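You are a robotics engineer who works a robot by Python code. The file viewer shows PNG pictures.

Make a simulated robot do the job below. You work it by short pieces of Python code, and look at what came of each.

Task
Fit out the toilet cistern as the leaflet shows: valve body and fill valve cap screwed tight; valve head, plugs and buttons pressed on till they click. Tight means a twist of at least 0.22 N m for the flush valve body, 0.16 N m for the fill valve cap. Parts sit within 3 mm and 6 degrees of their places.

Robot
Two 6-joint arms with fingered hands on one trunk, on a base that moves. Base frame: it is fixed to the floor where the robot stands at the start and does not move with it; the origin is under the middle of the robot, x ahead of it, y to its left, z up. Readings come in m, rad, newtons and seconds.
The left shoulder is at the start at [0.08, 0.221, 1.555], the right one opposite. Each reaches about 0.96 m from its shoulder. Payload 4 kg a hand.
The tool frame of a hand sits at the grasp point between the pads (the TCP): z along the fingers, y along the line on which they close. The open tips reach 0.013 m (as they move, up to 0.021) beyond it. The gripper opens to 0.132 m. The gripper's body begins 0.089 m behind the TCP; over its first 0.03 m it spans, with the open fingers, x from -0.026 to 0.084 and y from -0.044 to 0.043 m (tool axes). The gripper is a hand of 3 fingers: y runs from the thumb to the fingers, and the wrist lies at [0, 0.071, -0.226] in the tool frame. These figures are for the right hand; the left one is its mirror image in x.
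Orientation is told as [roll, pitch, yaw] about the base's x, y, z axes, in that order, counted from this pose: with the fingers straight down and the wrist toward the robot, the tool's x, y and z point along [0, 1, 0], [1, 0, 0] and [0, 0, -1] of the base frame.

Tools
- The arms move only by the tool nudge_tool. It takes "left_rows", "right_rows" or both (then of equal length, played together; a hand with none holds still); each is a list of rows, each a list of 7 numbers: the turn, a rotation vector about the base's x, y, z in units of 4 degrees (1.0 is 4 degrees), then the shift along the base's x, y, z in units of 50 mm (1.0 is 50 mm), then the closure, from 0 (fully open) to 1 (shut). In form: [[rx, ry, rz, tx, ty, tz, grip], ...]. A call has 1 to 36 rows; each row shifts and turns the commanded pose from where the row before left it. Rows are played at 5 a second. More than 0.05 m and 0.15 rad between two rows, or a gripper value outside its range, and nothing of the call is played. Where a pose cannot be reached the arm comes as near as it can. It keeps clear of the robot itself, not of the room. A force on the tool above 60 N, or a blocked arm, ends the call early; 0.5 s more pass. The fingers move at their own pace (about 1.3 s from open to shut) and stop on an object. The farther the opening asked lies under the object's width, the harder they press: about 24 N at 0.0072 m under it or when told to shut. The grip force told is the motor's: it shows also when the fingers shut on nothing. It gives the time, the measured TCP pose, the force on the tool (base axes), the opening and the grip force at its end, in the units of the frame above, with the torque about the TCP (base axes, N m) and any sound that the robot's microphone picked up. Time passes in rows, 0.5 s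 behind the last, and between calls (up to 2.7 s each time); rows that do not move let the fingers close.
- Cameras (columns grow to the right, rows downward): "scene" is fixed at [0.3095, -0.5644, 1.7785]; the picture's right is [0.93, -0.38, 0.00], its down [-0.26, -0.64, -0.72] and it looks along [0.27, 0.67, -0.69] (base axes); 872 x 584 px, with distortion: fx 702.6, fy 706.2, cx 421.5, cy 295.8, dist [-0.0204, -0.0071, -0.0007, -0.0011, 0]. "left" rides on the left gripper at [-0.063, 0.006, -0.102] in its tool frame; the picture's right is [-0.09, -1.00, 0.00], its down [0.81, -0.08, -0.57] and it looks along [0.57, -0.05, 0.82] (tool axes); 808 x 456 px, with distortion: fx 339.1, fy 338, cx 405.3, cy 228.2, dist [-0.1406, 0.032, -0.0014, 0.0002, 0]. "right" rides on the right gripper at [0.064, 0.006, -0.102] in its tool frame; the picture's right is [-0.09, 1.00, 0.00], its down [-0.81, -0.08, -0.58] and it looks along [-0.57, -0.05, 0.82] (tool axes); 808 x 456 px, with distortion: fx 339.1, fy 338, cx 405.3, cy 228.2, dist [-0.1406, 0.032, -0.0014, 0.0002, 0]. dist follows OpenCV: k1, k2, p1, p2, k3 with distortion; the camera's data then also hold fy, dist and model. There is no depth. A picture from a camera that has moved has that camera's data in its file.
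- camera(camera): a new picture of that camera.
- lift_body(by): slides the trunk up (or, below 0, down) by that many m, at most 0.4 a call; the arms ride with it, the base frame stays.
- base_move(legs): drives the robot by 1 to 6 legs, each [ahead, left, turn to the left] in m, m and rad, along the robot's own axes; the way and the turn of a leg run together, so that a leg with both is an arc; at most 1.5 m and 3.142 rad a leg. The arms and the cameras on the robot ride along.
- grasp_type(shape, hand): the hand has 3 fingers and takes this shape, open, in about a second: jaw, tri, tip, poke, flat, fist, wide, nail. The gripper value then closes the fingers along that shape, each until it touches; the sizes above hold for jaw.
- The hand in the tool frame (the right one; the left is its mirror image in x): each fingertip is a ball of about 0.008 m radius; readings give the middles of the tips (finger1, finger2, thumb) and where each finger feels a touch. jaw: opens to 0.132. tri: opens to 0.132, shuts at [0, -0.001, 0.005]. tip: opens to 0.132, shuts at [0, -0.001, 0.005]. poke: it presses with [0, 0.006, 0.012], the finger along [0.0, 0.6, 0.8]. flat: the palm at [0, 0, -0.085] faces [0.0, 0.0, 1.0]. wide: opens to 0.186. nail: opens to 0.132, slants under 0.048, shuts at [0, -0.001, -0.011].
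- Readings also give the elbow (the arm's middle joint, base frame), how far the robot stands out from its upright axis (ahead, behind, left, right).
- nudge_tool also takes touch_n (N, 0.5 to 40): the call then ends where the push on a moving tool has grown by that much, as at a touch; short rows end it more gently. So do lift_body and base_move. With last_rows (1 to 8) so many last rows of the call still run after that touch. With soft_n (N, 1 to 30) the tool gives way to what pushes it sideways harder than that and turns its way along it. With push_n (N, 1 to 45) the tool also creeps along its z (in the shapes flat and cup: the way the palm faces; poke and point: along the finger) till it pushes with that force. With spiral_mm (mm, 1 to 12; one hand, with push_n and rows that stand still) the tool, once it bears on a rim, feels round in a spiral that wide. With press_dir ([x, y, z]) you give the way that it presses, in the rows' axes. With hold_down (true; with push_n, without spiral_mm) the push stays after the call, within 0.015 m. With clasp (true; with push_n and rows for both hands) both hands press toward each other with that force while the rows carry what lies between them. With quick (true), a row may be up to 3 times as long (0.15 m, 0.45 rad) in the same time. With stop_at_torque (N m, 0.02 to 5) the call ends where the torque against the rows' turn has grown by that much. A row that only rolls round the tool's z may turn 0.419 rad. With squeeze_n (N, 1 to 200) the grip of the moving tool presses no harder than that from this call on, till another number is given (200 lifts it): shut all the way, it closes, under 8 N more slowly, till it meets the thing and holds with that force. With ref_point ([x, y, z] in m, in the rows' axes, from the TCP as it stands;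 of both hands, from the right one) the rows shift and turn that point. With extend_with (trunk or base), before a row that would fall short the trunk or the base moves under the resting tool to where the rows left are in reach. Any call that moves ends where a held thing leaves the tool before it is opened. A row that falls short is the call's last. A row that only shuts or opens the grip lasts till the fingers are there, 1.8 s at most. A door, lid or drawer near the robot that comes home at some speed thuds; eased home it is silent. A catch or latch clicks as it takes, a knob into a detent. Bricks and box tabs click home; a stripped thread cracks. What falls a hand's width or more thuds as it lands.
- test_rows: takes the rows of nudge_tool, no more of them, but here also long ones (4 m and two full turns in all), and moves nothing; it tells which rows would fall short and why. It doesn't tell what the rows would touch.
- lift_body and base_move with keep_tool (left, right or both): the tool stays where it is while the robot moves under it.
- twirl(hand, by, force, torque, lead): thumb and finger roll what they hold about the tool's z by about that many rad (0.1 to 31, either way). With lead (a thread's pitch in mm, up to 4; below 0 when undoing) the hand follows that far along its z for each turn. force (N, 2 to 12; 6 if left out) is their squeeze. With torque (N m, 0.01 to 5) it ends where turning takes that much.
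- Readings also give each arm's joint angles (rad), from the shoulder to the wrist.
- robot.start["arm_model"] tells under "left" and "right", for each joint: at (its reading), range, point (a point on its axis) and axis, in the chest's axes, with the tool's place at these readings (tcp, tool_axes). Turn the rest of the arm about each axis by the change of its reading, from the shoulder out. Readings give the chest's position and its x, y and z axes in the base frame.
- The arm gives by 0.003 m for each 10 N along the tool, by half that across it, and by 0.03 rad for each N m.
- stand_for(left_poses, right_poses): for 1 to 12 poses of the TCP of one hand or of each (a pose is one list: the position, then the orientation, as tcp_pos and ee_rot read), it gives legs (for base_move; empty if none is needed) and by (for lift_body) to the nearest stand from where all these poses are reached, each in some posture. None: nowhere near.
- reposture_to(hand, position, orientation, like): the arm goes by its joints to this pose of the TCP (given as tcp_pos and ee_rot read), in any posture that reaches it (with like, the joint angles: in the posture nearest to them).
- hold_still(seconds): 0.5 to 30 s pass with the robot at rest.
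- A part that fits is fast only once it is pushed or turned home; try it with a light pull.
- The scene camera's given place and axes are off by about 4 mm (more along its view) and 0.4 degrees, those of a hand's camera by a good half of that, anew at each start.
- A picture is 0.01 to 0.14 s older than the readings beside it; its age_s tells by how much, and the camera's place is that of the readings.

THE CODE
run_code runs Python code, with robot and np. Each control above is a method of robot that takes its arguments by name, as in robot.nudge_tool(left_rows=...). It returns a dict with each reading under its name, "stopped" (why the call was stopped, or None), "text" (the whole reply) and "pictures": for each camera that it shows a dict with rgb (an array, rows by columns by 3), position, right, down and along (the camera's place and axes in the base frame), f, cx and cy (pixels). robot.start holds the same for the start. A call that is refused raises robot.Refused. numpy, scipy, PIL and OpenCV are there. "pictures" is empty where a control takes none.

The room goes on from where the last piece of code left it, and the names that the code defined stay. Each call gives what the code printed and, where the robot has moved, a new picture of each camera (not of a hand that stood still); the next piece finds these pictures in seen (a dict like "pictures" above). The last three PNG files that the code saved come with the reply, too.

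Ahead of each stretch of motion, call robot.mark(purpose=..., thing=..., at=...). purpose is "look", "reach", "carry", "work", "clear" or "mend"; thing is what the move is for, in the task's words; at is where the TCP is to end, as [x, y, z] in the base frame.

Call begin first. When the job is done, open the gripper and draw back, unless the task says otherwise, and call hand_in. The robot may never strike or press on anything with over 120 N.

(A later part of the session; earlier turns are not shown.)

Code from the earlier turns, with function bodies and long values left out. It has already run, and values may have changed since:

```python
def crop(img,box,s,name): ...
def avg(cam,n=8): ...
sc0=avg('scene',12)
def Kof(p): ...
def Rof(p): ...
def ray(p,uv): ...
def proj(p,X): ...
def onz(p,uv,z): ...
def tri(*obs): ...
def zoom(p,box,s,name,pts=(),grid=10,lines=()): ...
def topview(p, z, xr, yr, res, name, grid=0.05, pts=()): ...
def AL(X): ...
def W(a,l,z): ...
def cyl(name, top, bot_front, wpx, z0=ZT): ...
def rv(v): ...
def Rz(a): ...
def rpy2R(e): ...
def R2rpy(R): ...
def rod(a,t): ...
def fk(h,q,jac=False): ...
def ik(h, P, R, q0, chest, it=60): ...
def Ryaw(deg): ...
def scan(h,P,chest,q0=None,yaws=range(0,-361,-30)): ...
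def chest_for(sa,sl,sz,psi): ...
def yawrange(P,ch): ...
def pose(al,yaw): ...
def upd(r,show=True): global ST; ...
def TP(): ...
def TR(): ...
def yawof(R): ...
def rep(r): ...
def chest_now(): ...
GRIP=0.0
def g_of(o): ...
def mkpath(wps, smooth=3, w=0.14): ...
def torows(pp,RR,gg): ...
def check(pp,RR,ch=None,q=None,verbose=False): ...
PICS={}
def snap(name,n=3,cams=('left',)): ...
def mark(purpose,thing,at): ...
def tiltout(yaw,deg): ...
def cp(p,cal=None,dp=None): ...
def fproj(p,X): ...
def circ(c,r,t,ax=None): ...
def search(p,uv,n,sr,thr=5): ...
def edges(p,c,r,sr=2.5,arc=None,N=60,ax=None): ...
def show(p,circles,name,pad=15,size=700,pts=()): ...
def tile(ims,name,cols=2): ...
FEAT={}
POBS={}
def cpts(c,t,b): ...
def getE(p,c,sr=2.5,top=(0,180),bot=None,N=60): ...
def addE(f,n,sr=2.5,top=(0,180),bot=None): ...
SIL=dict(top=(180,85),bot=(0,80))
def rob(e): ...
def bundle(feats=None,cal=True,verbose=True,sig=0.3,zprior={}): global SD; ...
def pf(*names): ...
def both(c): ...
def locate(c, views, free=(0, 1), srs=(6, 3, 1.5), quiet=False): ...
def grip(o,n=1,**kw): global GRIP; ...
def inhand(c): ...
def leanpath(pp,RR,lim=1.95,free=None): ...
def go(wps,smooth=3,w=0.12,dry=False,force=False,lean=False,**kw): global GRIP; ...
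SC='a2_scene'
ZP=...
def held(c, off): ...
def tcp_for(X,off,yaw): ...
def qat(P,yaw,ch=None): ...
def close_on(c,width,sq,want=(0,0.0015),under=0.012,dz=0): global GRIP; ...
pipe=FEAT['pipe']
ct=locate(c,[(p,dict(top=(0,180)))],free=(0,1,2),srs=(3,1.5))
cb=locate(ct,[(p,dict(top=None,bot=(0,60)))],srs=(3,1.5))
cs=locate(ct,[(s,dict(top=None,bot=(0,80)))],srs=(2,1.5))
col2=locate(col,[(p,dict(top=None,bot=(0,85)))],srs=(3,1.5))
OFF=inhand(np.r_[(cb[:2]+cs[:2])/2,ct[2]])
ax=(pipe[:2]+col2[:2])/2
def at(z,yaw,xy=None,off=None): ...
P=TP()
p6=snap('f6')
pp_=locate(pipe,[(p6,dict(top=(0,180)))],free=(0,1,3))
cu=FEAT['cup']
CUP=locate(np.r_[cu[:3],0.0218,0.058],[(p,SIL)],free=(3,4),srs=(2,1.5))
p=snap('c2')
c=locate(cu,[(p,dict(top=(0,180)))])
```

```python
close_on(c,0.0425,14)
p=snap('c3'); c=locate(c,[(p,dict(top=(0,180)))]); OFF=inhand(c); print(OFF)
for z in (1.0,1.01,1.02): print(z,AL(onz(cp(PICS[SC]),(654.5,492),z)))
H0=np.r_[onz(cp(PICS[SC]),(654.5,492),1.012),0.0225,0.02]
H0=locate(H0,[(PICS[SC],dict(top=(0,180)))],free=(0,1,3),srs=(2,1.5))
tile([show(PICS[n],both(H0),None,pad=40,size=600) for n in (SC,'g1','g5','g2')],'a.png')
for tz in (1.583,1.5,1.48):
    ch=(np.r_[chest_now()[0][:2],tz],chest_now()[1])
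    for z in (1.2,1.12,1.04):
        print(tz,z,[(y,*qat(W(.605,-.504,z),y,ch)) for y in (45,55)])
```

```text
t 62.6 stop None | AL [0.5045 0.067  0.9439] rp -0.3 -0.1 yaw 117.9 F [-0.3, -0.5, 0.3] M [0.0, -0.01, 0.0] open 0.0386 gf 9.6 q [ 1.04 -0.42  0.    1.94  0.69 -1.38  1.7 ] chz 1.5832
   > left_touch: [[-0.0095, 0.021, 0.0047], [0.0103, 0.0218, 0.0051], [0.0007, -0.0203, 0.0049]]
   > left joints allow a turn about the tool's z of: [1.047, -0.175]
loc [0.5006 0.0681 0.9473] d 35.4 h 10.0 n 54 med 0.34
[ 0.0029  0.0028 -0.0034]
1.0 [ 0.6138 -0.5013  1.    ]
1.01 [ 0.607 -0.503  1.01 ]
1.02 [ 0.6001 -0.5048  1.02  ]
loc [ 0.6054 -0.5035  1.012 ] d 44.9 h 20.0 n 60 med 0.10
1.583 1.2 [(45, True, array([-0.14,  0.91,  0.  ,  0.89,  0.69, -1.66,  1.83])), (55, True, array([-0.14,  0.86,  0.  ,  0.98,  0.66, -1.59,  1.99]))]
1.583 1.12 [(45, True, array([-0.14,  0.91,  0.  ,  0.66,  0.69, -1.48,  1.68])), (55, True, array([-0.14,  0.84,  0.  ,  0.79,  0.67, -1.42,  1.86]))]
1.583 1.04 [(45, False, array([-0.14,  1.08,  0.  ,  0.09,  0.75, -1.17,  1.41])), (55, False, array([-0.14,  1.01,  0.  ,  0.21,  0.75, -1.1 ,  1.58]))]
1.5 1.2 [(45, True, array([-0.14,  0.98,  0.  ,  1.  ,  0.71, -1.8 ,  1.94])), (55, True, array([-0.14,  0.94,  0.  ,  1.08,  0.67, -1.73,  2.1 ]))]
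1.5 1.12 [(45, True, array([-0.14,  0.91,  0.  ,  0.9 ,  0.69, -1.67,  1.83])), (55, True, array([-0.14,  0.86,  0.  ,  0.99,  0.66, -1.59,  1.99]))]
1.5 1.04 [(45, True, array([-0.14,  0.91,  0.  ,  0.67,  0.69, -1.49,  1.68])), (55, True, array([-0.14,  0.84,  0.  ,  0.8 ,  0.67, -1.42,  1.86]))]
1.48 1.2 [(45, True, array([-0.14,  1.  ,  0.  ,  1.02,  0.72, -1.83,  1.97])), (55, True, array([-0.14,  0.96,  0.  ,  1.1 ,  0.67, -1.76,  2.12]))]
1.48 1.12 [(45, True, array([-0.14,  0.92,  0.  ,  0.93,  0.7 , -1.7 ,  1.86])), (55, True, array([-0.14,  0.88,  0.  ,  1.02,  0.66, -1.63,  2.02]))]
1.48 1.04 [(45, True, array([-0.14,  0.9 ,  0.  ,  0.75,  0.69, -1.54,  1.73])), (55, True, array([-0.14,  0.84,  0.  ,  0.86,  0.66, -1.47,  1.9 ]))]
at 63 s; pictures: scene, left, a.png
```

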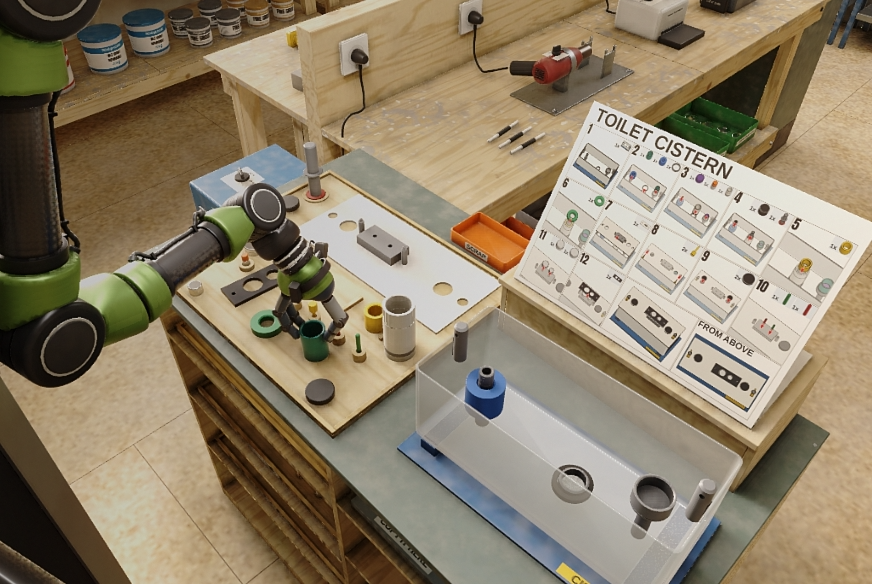

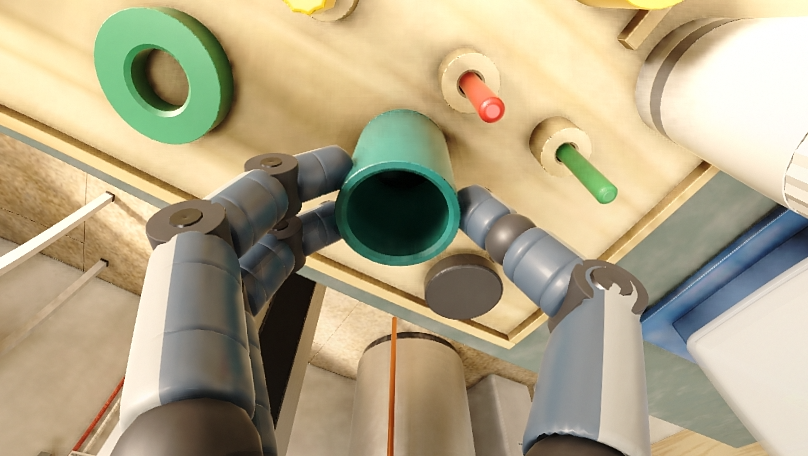

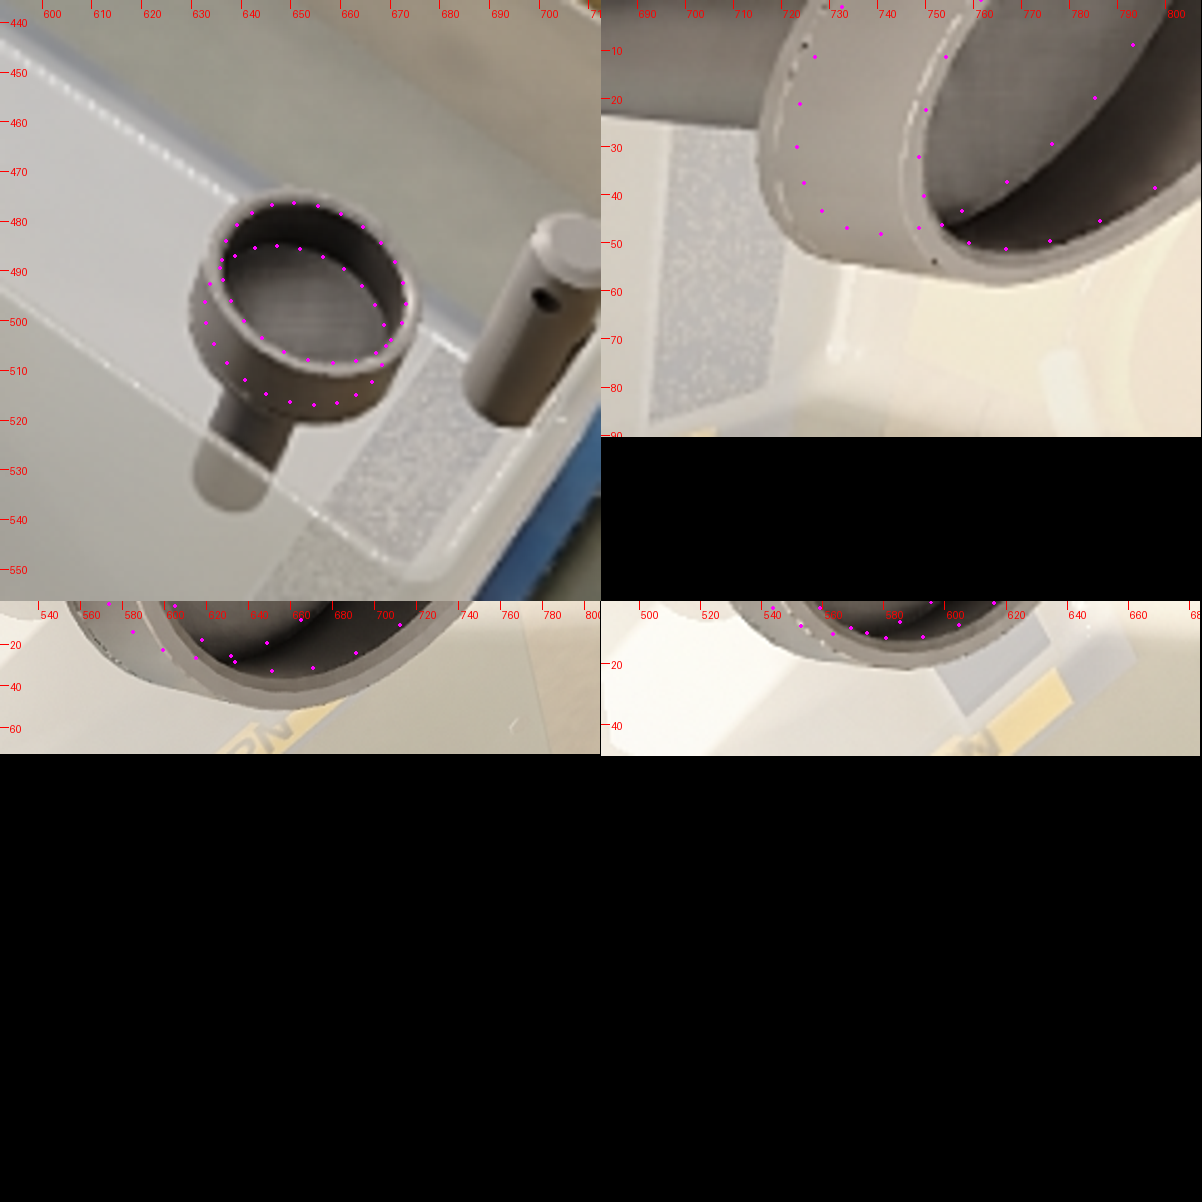

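```python
FEAT['hold']=H0.copy(); P=TP()
mark('carry','green cup into its holder',[H0[0],H0[1],1.047])
go([(P+[0,0,.075],None,None,.025),(W(.53,.02,1.11),115,None,.04),(W(.58,-.13,1.18),90,None,.048),(W(.6,-.47,1.20),48,None,.048)],lean=True)
snap('c4')
upd(robot.lift_body(by=-0.085))
p=snap('c5'); s=snap('c5',cams=('scene',),n=4)
```

```text
rows 19 bad [] qmin [-0.11 -0.43  0.    1.12  0.63 -1.88  1.71] qmax [ 1.04  0.79  0.    2.34  0.7  -1.38  2.3 ] elbow zmin 1.207
t 66.9 stop None | AL [ 0.5978 -0.4714  1.1975] rp 0.3 -0.2 yaw 48.0 F [0.4, 0.1, 0.3] M [-0.01, 0.03, 0.02] open 0.0376 gf 9.5 q [-0.12  0.78  0.    1.15  0.7  -1.74  1.93] chz 1.5829
   > left_touch: [[-0.0095, 0.0211, 0.0052], [0.01, 0.0209, 0.0052], [0.0006, -0.0204, 0.0043]]
   > left joints allow a turn about the tool's z of: [0.524, -1.047]
t 68.7 stop None | AL [ 0.5997 -0.4717  1.1149] rp 0.1 -0.1 yaw 48.1 F [0.4, 0.5, -0.4] M [0.0, 0.01, 0.0] open 0.0375 gf 9.3 q [-0.12  0.78  0.    1.15  0.7  -1.74  1.93] chz 1.4983
   > left_touch: [[-0.0104, 0.0207, 0.0053], [0.01, 0.02, 0.0047], [0.0009, -0.0204, 0.0051]]
at 69 s; pictures: scene, right, left
```

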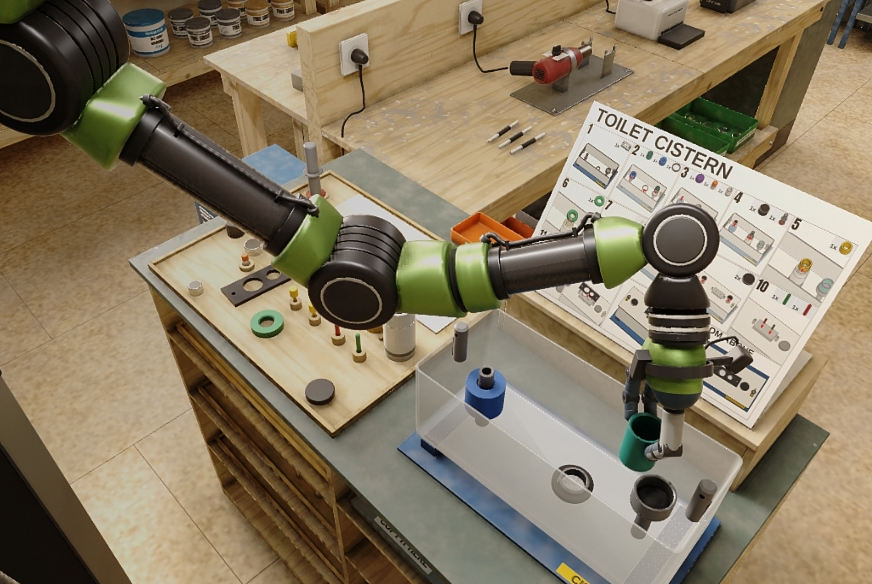

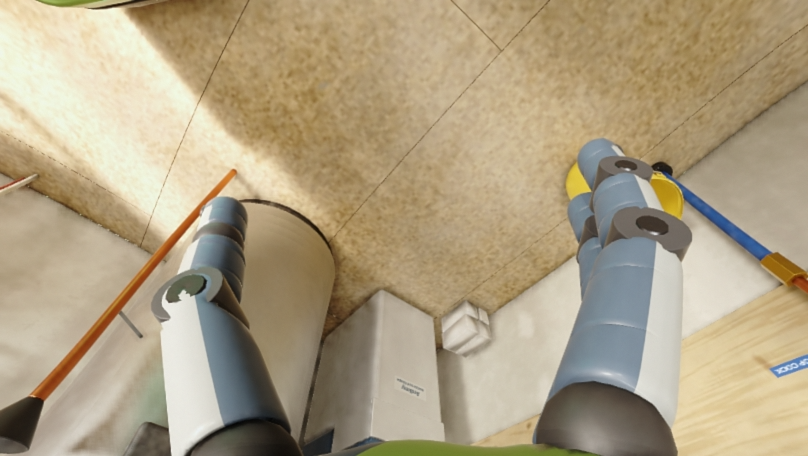

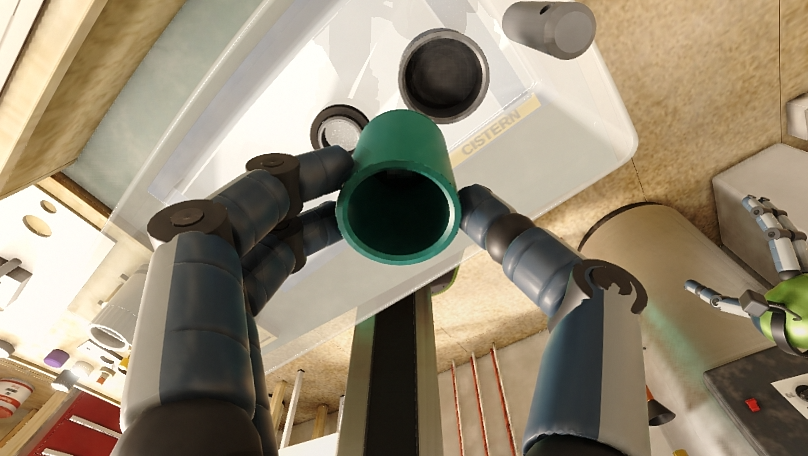

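```python
FEAT['postR']=np.r_[tri((cp(p),(575.5,32.5)),(cp(PICS[SC]),(707.3,485.3)))[0],0.0075,0.01]; print(AL(FEAT['postR'][:3]))
POBS['postR','c5']=np.array([575.5,32.5]); POBS['postR',SC]=np.array([707.3,485.3])
for sr in (3,1.5):
    for n in ('c4','c5',SC): addE('hold',n,min(sr,1.5) if n==SC else sr)
    bundle(zprior=ZP,verbose=sr<2)
pf('hold','postR')
CUP=np.r_[0,0,0,0.0215,0.058]
ci=locate(held(np.r_[0,0,0,0.0177,0.01],OFF),[(p,dict(top=(0,180)))],srs=(3,1.5))
ct=locate(np.r_[ci[:3],CUP[3:]],[(p,dict(top=(180,50)))],free=(3,),srs=(2,1.5))
cb=locate(ct,[(p,dict(top=None,bot=(0,70)))],srs=(3,1.5))
cs=locate(ct,[(s,dict(top=None,bot=(0,80)))],srs=(2,1.5))
tile([show(p,[ci,ct,both(cb)[1],FEAT['hold']],None),show(s,[both(cs)[1],FEAT['hold']],None)],'a.png')
```

```text
[ 0.6062 -0.5538  1.0851]
cost 83.9 left [ 0.8  3.1 -4.1  1.2  1.1  0.1] +- [1.7 1.9 1.8 0.8 0.7 0.9] scene [-4.3 -0.6 -1.7 -1.5 -1.5 -3.1]
   f6 [ 1.3 -0.1 -0.   0.1  0.8  0.2]   g1 [-1.7 -0.5 -0.1  0.3 -0.8 -0.1]   g2 [-0.6 -0.6 -0.2  0.2 -0.2 -0. ]   g3 [ 0.4  0.4  0.1 -0.3  0.2 -0.1]
hold    [ 0.6041 -0.5037  1.0138] d 44.7 h 20.0 sd [0.9 0.8 1.3] c4:60/0.11 c5:60/0.19 a2_scene:60/0.10
postR   [ 0.6063 -0.5543  1.0857] d 15.0 h 10.0 sd [0.9 1.  1.4] 
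loc [ 0.5989 -0.468   1.1183] d 35.4 h 10.0 n 28 med 0.51
loc [ 0.5989 -0.468   1.1183] d 42.1 h 58.0 n 8 med 0.68
loc [ 0.5981 -0.4696  1.1183] d 42.1 h 58.0 n 19 med 0.29
loc [ 0.5985 -0.4698  1.1183] d 42.1 h 58.0 n 26 med 0.09
at 69 s; pictures: a.png
```

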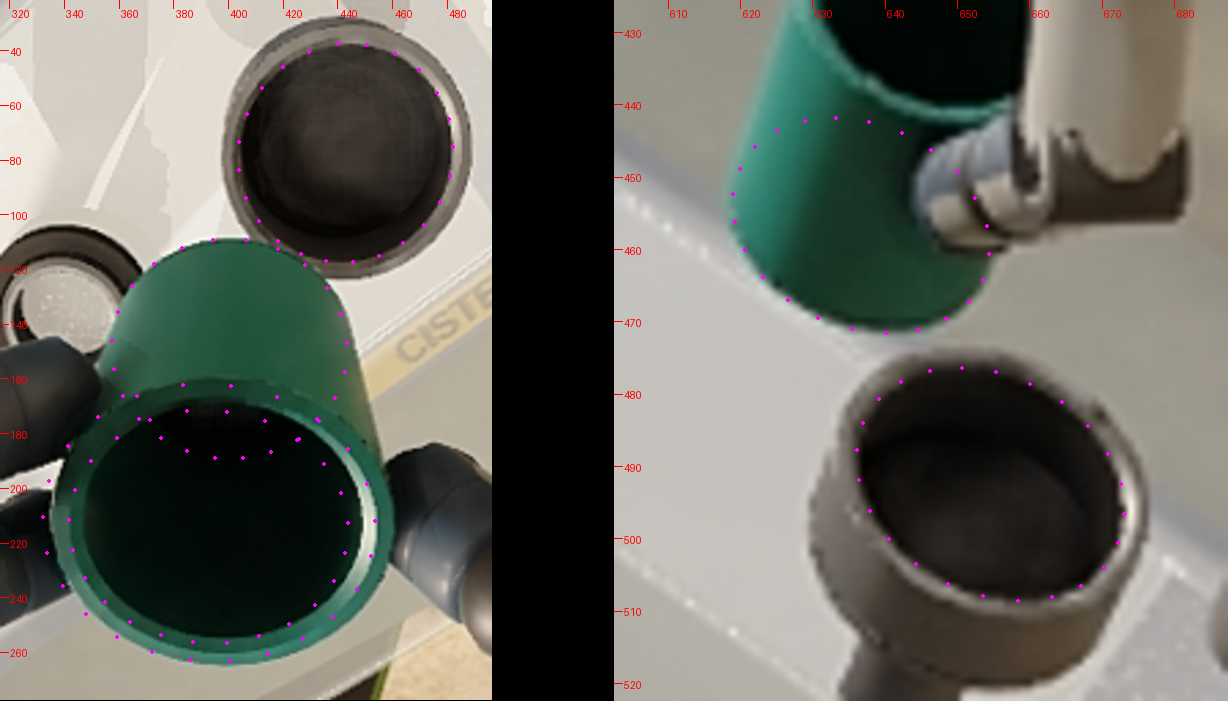

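```python
d=FEAT['hold'][:3]-(cb[:3]+cs[:3])/2; d[2]=0; P=TP()+d; print(AL(P))
go([([P[0],P[1],1.095],46,None,.015),([P[0],P[1],1.077],46,None,.01)],smooth=2)
go([([P[0],P[1],1.042],46,None,.003)],smooth=1,touch_n=3.5)
p=snap('c6')
```

```text
[ 0.6055 -0.5057  1.1149]
rows 6 bad [] qmin [-0.14  0.79  0.    0.81  0.69 -1.73  1.78] qmax [-0.12  0.9   0.    1.12  0.7  -1.58  1.92] elbow zmin 1.262
t 70.7 stop None | AL [ 0.6054 -0.5071  1.0763] rp 0.1 0.1 yaw 46.1 F [-0.3, 0.4, -0.3] M [0.0, -0.01, -0.01] open 0.0375 gf 10.0 q [-0.14  0.88  0.    0.85  0.69 -1.59  1.79] chz 1.4983
   > left_touch: [[-0.01, 0.0204, 0.0052], [0.0103, 0.0212, 0.0046], [0.0005, -0.0204, 0.004]]
   > left joints allow a turn about the tool's z of: [0.349, -1.047]
rows 12 bad [] qmin [-0.14  0.9   0.    0.7   0.69 -1.57  1.71] qmax [-0.14  0.9   0.    0.8   0.69 -1.49  1.77] elbow zmin 1.295
t 73.6 stop stopped in row 12 (left hand): the force on the tool changed by as much as was asked; the commanded pose now lies on the row's line, as far along as the tool got | AL [ 0.6057 -0.5045  1.0485] rp 0.1 0.1 yaw 46.1 F [-0.8, -1.8, 1.8] M [-0.02, 0.01, -0.03] open 0.0375 gf 12.3 q [-0.14  0.87  0.    0.78  0.69 -1.53  1.74] chz 1.4982
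   > left_touch: [[-0.0102, 0.0201, 0.0048], [0.0097, 0.021, 0.0053], [0.0004, -0.0208, 0.0037]]
   > left joints allow a turn about the tool's z of: [0.349, -1.047]
   > stopped in row 12 (left hand): the force on the tool changed by as much as was asked; the commanded pose now lies on the row's line, as far along as the tool got
at 74 s; pictures: scene, left
```

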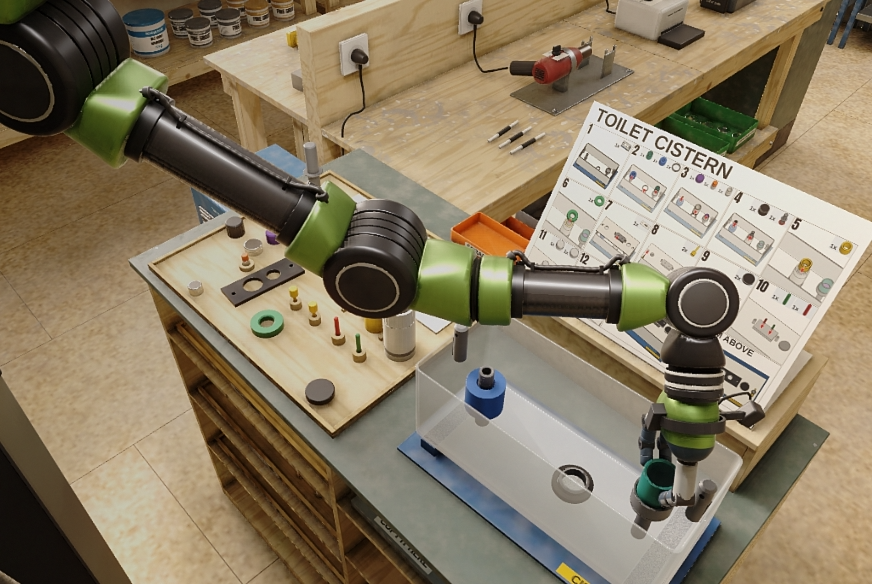

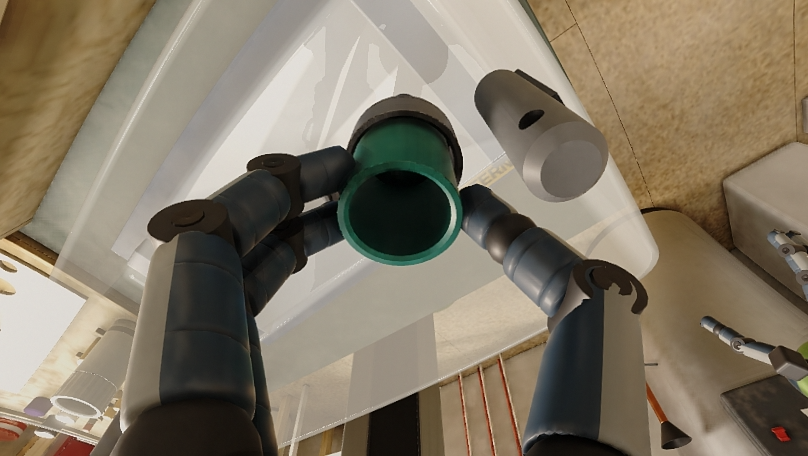

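```python
P=TP(); mark('clear','green cup',P+[0,0,.07])
grip(0.052)
go([(P+[0,0,.065],None,None,.025)],smooth=2)
p7=snap('c7')
tb=FEAT['tab']; mark('reach','purple tablet',[tb[0],tb[1],0.909])
wp=[(W(.6,-.42,1.125),55,None,.04),(W(.63,-.1,1.125),92,None,.048),(W(.64,.22,1.03),118,None,.048),([tb[0],tb[1],0.95],116,g_of(0.045),.035)]
print(qat([tb[0],tb[1],0.95],116),qat([tb[0],tb[1],0.909],112))
go(wp,lean=True)
p=snap('t1')
```

```text
t 74.8 stop None | AL [ 0.606  -0.5037  1.0479] rp 0.2 0.1 yaw 46.1 F [0.3, -0.6, -0.5] M [0.02, -0.01, 0.0] open 0.0523 gf 0.1 q [-0.14  0.87  0.    0.78  0.69 -1.53  1.74] chz 1.4983
   > left_mean force: [0.21, -0.62, 0.75]
   > left joints allow a turn about the tool's z of: [0.349, -1.047]
rows 4 bad [] qmin [-0.14  0.88  0.    0.75  0.69 -1.66  1.73] qmax [-0.14  0.9   0.    0.91  0.69 -1.52  1.84] elbow zmin 1.290
t 76.1 stop None | AL [ 0.6058 -0.5058  1.1138] rp 0.1 0.1 yaw 46.1 F [0.3, 0.3, 0.9] M [-0.02, 0.0, 0.01] open 0.0523 gf 0.2 q [-0.14  0.89  0.    0.94  0.7  -1.67  1.86] chz 1.4983
   > left joints allow a turn about the tool's z of: [0.524, -1.047]
(True, array([ 1.6 ,  0.32,  0.  ,  1.42,  0.7 , -1.93,  1.4 ])) (True, array([ 1.6 ,  0.33,  0.  ,  1.28,  0.66, -1.88,  1.26]))
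lean [0, 0, 0, 0, 0, 0, 0, 0, 0, 2, 2, 4, 4, 4, 4, 4, 4, 2, 2, 2, 2, 2, 0, 0]
rows 23 bad [] qmin [-0.14  0.03  0.    0.91  0.69 -1.95  1.4 ] qmax [ 1.6   0.9   0.    2.21  0.77 -1.65  2.28] elbow zmin 1.125
t 81.9 stop None | AL [0.629  0.3713 0.9498] rp 0.0 -0.1 yaw 115.7 F [-0.3, -0.2, 0.7] M [0.0, 0.01, -0.01] open 0.0454 gf 0.0 q [ 1.6   0.32  0.    1.44  0.7  -1.94  1.4 ] chz 1.4982
   > left joints allow a turn about the tool's z of: [0.0, -1.571]
at 82 s; pictures: scene, left
```

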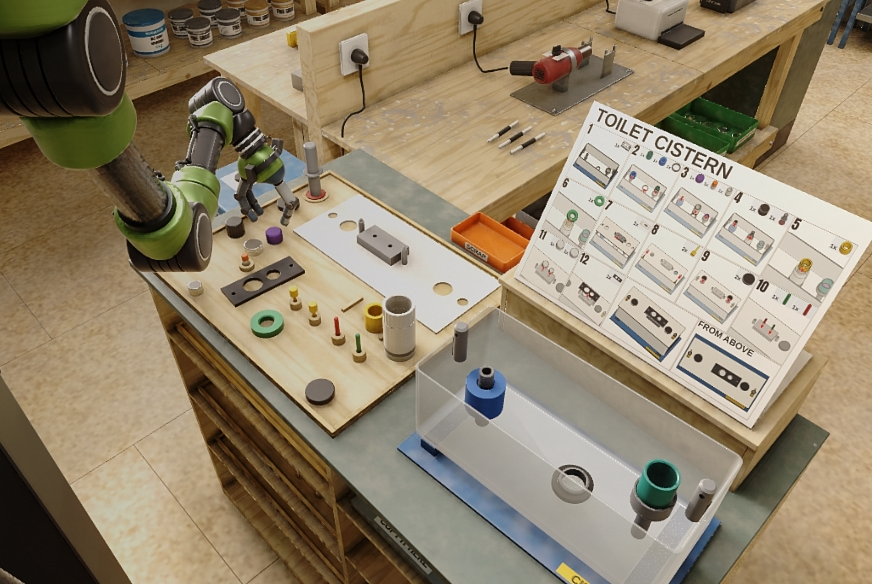

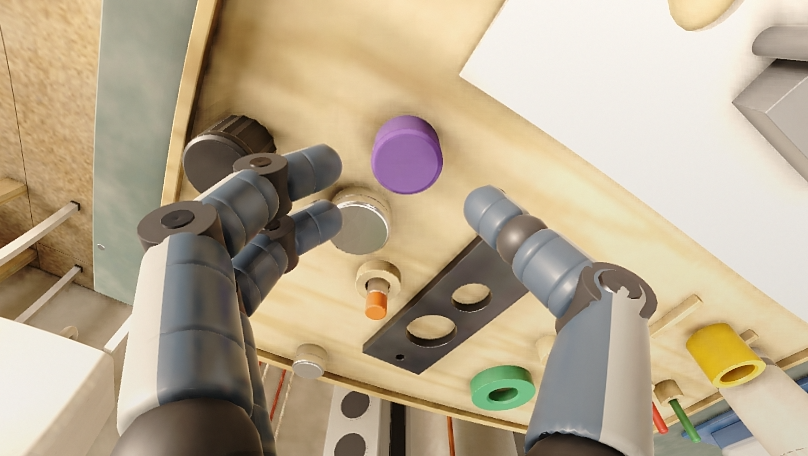

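```python
TAB=locate(np.r_[tb[:3],0.016,0.02],[(p,SIL),(PICS['f1'],SIL),(sc0,SIL)],free=(0,1,2,3,4),srs=(3,2,1.5))
c=locate(TAB,[(p,SIL)],srs=(3,1.5))
cm=locate(np.r_[FEAT['hold'][:2],1.052,0.0177,0.01],[(p7,dict(top=(0,180))),(seen['scene']|{'cam':'scene'},dict(top=(0,180)))],free=(0,1,2,3),srs=(2,1.5))
tile([show(p,both(c),None,size=500),show(p7,[cm],None,size=500)],'a.png')
go([([c[0],c[1],0.925],113,None,.015),([c[0],c[1],0.909],113,None,.008)],smooth=2)
p=snap('t2'); c=locate(c,[(p,dict(top=(180,60),bot=(0,70)))]); print(inhand(c))
```

```text
loc [0.6294 0.3682 0.9102] d 32.3 h 20.4 n 154 med 0.11
loc [0.6294 0.3683 0.9102] d 32.3 h 20.4 n 54 med 0.11
loc [ 0.6044 -0.5029  1.0523] d 35.8 h 10.0 n 103 med 0.19
rows 5 bad [] qmin [ 1.59  0.32  0.    1.3   0.66 -1.94  1.29] qmax [ 1.59  0.32  0.    1.43  0.69 -1.87  1.4 ] elbow zmin 1.154
t 83.3 stop None | AL [0.6305 0.3664 0.9086] rp 0.1 0.2 yaw 113.4 F [-0.3, 0.8, -0.8] M [0.02, 0.0, -0.01] open 0.0454 gf 0.1 q [ 1.59  0.32  0.    1.31  0.67 -1.87  1.29] chz 1.4982
   > left joints allow a turn about the tool's z of: [0.175, -1.745]
loc [0.63   0.3685 0.9102] d 32.3 h 20.4 n 43 med 0.26
[-0.0004  0.002  -0.0016]
at 83 s; pictures: scene, left, a.png
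```

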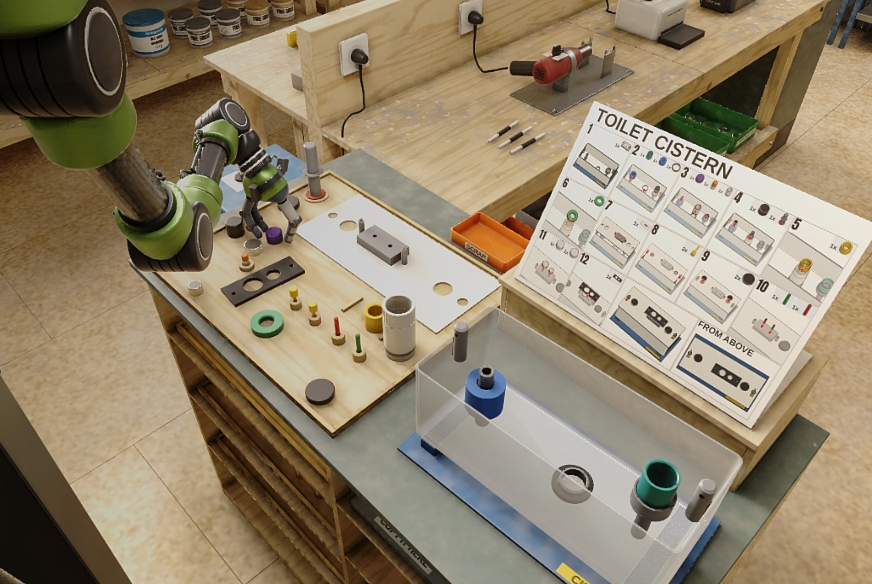

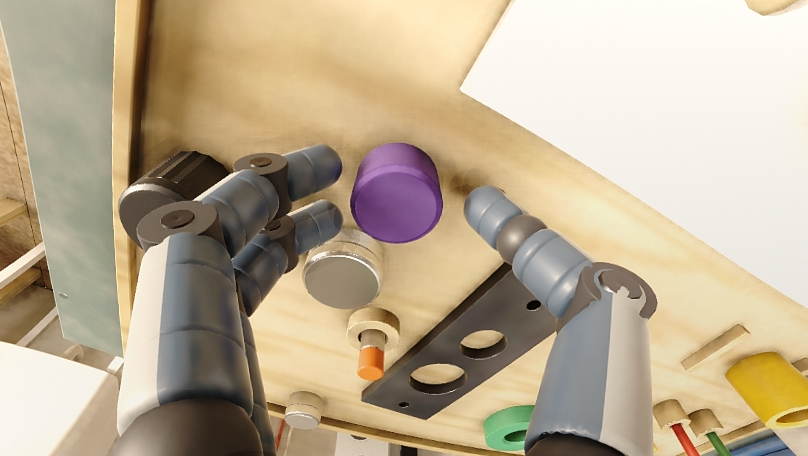

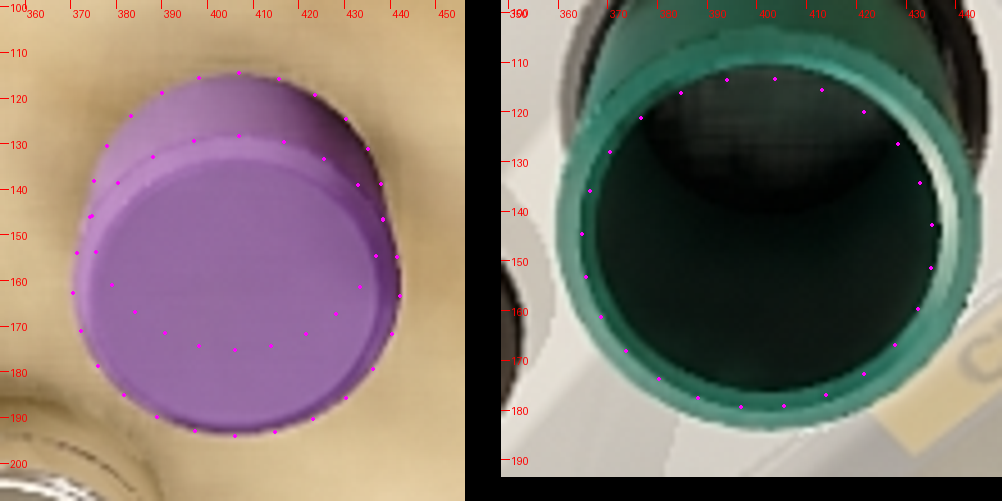

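```python
close_on(c,0.0323,10,want=(0,0.002),under=0.014)
p=snap('t3'); c=locate(c,[(p,dict(top=(180,50),bot=(0,60)))]); OFF=inhand(c); print(OFF)
q7=cp(p7); cm[:3]=onz(q7,(402,143),1.0523); cm[3]=0.0175; cm=locate(cm,[(p7,dict(top=(0,180)))],free=(0,1,3),srs=(1.2,1))
P=TP(); mark('carry','purple tablet into the green cup',[cm[0],cm[1],1.066])
T=tcp_for(cm,OFF,48)
go([(P+[0,0,.035],118,None,.015),(W(.64,.22,1.04),118,None,.048),(W(.63,-.1,1.13),92,None,.048),(W(.605,-.46,1.125),52,None,.048),([T[0],T[1],1.105],48,None,.02)],lean=True)
p=snap('t4'); s=snap('t4',cams=('scene',),n=4)
c=locate(held(TAB,OFF),[(p,dict(top=(180,50),bot=(0,60)))],srs=(3,1.5))
co=locate(np.r_[cm[:3],0.0213,0.058],[(p,dict(top=(0,100)))],srs=(3,1.5))
tile([show(p,both(c)+[cm,co],None),show(s,both(c)+[cm,co],None)],'a.png')
```

```text
t 84.5 stop None | AL [0.6302 0.3662 0.9083] rp 0.1 0.2 yaw 113.4 F [0.3, -0.1, -0.3] M [0.0, -0.03, 0.04] open 0.0284 gf 9.8 q [ 1.59  0.32  0.    1.31  0.67 -1.87  1.29] chz 1.4982
   > left_mean force: [0.05, -0.23, 0.32]
   > left_touch: [[-0.0094, 0.0165, 0.0051], [0.0088, 0.0151, 0.005], [0.0019, -0.0139, 0.0031]]
   > left joints allow a turn about the tool's z of: [0.175, -1.745]
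loc [0.6293 0.3672 0.9102] d 32.3 h 20.4 n 35 med 0.15
[ 0.0004  0.0012 -0.0019]
loc [ 0.6056 -0.5053  1.0523] d 35.9 h 10.0 n 37 med 0.37
lean [0, 0, 0, 0, 0, 2, 2, 4, 4, 6, 6, 6, 4, 4, 4, 2, 0, 0, 0, 0, 0, 0, 0, 0, 0, 0]
rows 25 bad [] qmin [-0.15  0.03  0.    0.88  0.67 -1.94  1.3 ] qmax [ 1.59  0.9   0.    2.22  0.78 -1.61  2.29] elbow zmin 1.125
t 90.1 stop None | AL [ 0.6021 -0.5072  1.106 ] rp 0.1 -0.3 yaw 47.9 F [-0.3, 0.7, -0.9] M [0.01, -0.03, -0.05] open 0.0281 gf 9.7 q [-0.15  0.88  0.    0.93  0.68 -1.63  1.87] chz 1.4968
   > left_touch: [[-0.0098, 0.0153, 0.0051], [0.0088, 0.015, 0.0045], [0.001, -0.014, 0.003]]
   > left joints allow a turn about the tool's z of: [0.524, -1.047]
loc [ 0.6035 -0.5101  1.108 ] d 32.3 h 20.4 n 2 med 0.00
loc [ 0.6052 -0.5045  1.0523] d 42.6 h 58.0 n 29 med 0.45
at 90 s; pictures: scene, left, a.png
```

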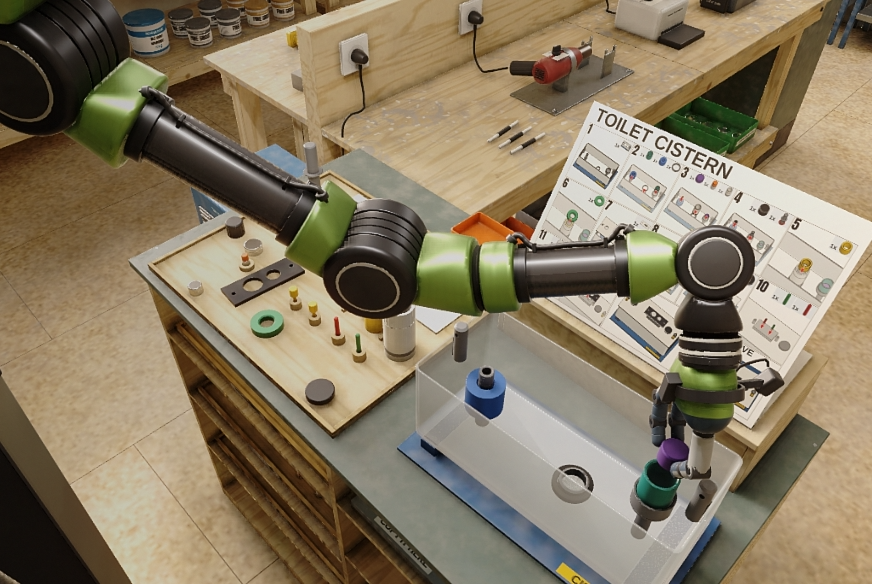

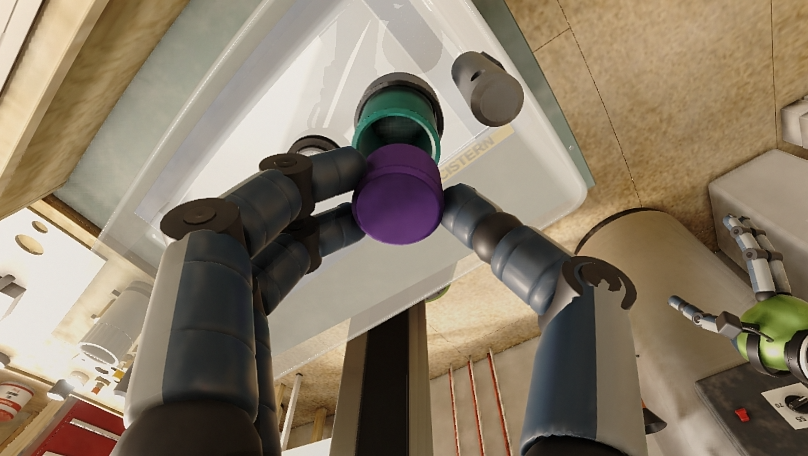

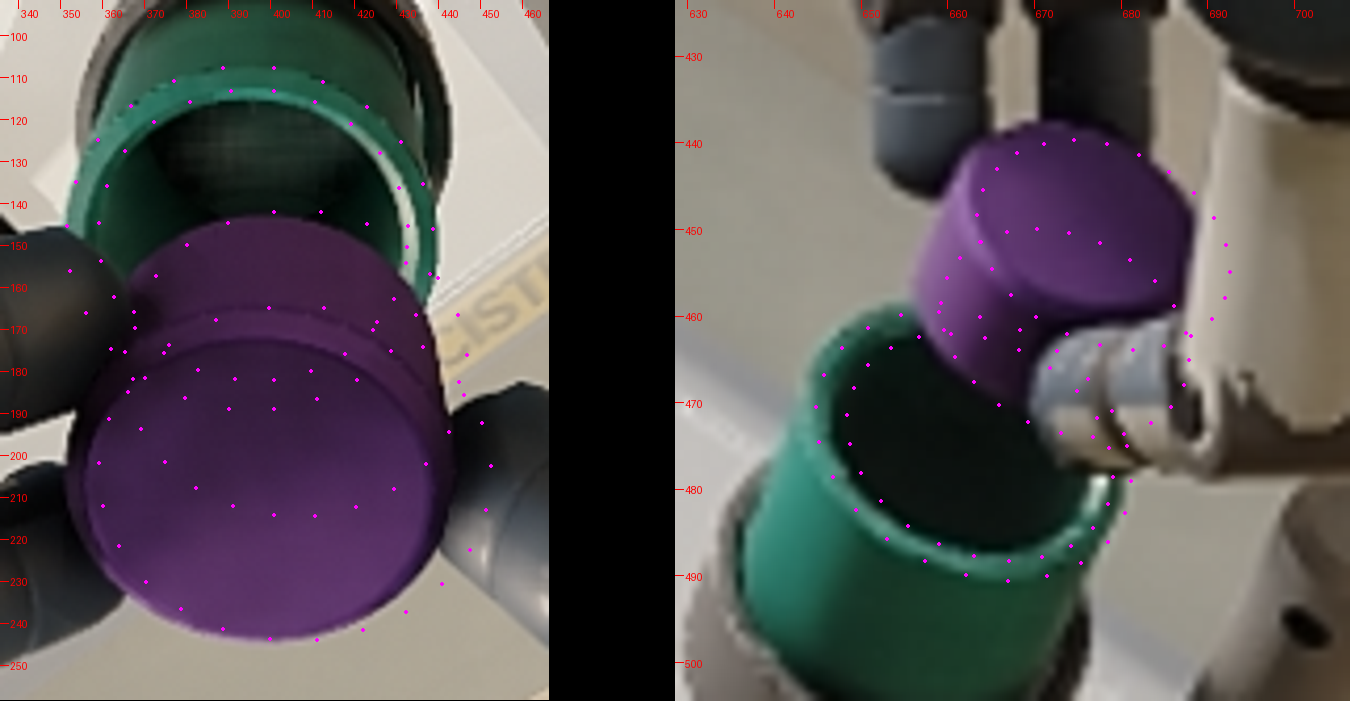

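```python
search.__defaults__=(2.0,)
c=held(TAB,OFF); c=locate(c,[(p,dict(top=(180,60),bot=(0,60)))],srs=(3,2,1.5))
d=co[:3]-c[:3]; d[2]=0; print(d*1e3, inhand(c))
assert np.linalg.norm(d)<0.005
P=TP()+d
go([([P[0],P[1],1.08],48,None,.012)],smooth=2)
go([([P[0],P[1],1.062],48,None,.002)],smooth=1,touch_n=2)
p=snap('t5')
```

```text
loc [ 0.6029 -0.5057  1.108 ] d 32.3 h 20.4 n 7 med 1.00
[1.7643 2.0231 0.    ] [ 0.0004  0.0016 -0.0019]
rows 4 bad [] qmin [-0.15  0.88  0.    0.86  0.68 -1.63  1.82] qmax [-0.14  0.89  0.    0.91  0.68 -1.57  1.87] elbow zmin 1.287
t 92.1 stop None | AL [ 0.6052 -0.5058  1.0804] rp 0.1 0.2 yaw 48.0 F [0.2, -0.3, 0.0] M [-0.03, -0.01, 0.0] open 0.028 gf 9.9 q [-0.14  0.87  0.    0.88  0.69 -1.58  1.83] chz 1.4968
   > left_touch: [[-0.0093, 0.0164, 0.0056], [0.0093, 0.0148, 0.0054], [-0.0004, -0.0143, 0.0032]]
   > left joints allow a turn about the tool's z of: [0.524, -1.047]
rows 10 bad [] qmin [-0.14  0.87  0.    0.81  0.68 -1.58  1.79] qmax [-0.14  0.88  0.    0.85  0.69 -1.54  1.82] elbow zmin 1.286
t 94.5 stop stopped in row 9 (left hand): the force on the tool changed by as much as was asked; the commanded pose now lies on the row's line, as far along as the tool got | AL [ 0.6061 -0.5053  1.0672] rp -0.2 0.1 yaw 47.8 F [0.3, -0.6, 0.5] M [-0.01, 0.02, -0.01] open 0.0281 gf 10.0 q [-0.14  0.86  0.    0.87  0.68 -1.56  1.81] chz 1.4968
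   > left_touch: [[-0.0091, 0.0161, 0.0046], [0.0088, 0.0155, 0.0053], [-0.0003, -0.0144, 0.0027]]
   > left joints allow a turn about the tool's z of: [0.524, -1.047]
   > stopped in row 9 (left hand): the force on the tool changed by as much as was asked; the commanded pose now lies on the row's line, as far along as the tool got
at 94 s; pictures: scene, left
```

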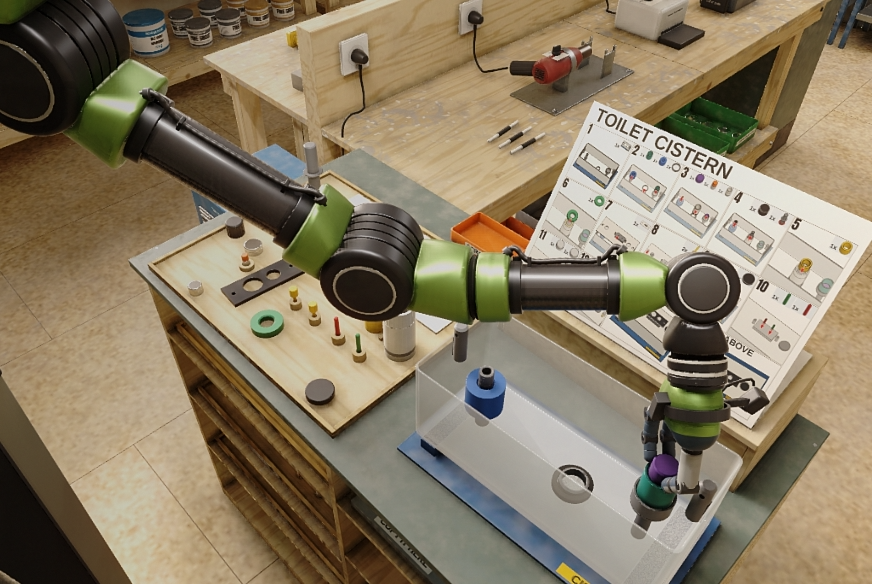

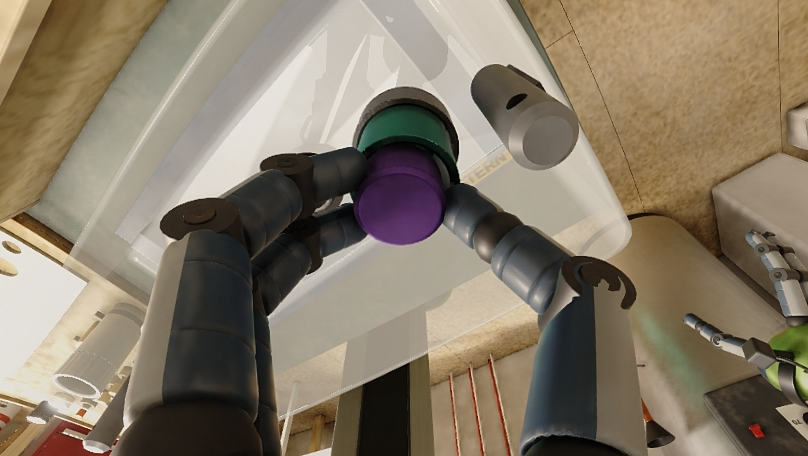

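```python
def bright(p,g=0.55):
    q=dict(p); q.pop('sm',None); q['rgb']=(255*(p['rgb']/255.)**g).astype(np.uint8); return q
p=snap('t5',n=6); s=snap('t5',cams=('scene',),n=4)
tile([zoom(bright(p),(335,80,475,250),4.5,None,grid=20),zoom(bright(s),(625,445,700,520),9,None)],'a.png')
```

```text
at 94 s; pictures: a.png
```

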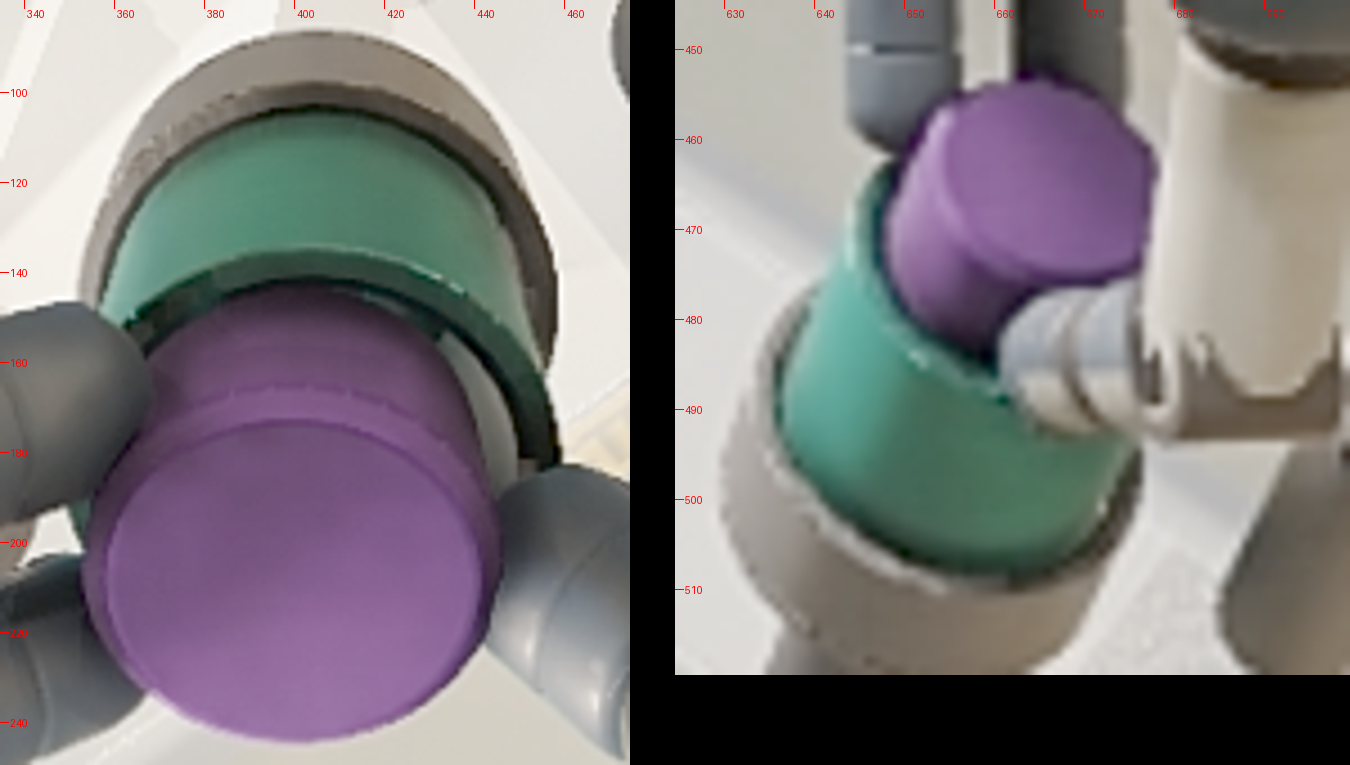

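```python
d=TR()@np.array([0,-0.0014,0]); d[2]=0
GRIP2=g_of(0.04)
upd(robot.nudge_tool(left_rows=[[0,0,0,*map(float,d/0.05),GRIP],[0,0,0,0,0,0,GRIP],[0,0,0,0,0,0,GRIP2]])); GRIP=GRIP2
P=TP(); mark('clear','purple tablet',P+[0,0,.055])
go([(P+[0,0,.055],None,None,.02)],smooth=2)
p=snap('t6',n=4); zoom(bright(p),(330,50,480,200),4,'a.png',grid=20)
```

```text
t 96.1 stop None | AL [ 0.606  -0.5065  1.0678] rp -0.2 0.1 yaw 47.8 F [-0.3, 0.2, 0.2] M [0.0, -0.02, 0.03] open 0.0405 gf 0.1 q [-0.14  0.86  0.    0.86  0.68 -1.56  1.81] chz 1.4968
   > left_mean force: [-0.18, -0.01, 0.32]
   > left joints allow a turn about the tool's z of: [0.524, -1.047]
rows 4 bad [] qmin [-0.14  0.88  0.    0.82  0.69 -1.66  1.8 ] qmax [-0.14  0.9   0.    0.94  0.69 -1.55  1.88] elbow zmin 1.287
t 97.4 stop None | AL [ 0.6051 -0.5052  1.1224] rp -0.3 0.1 yaw 47.8 F [0.4, -0.4, -0.1] M [0.0, 0.01, 0.01] open 0.04 gf 0.1 q [-0.14  0.88  0.    0.98  0.69 -1.67  1.9 ] chz 1.4968
   > left joints allow a turn about the tool's z of: [0.698, -1.047]
at 97 s; pictures: scene, left, a.png
```

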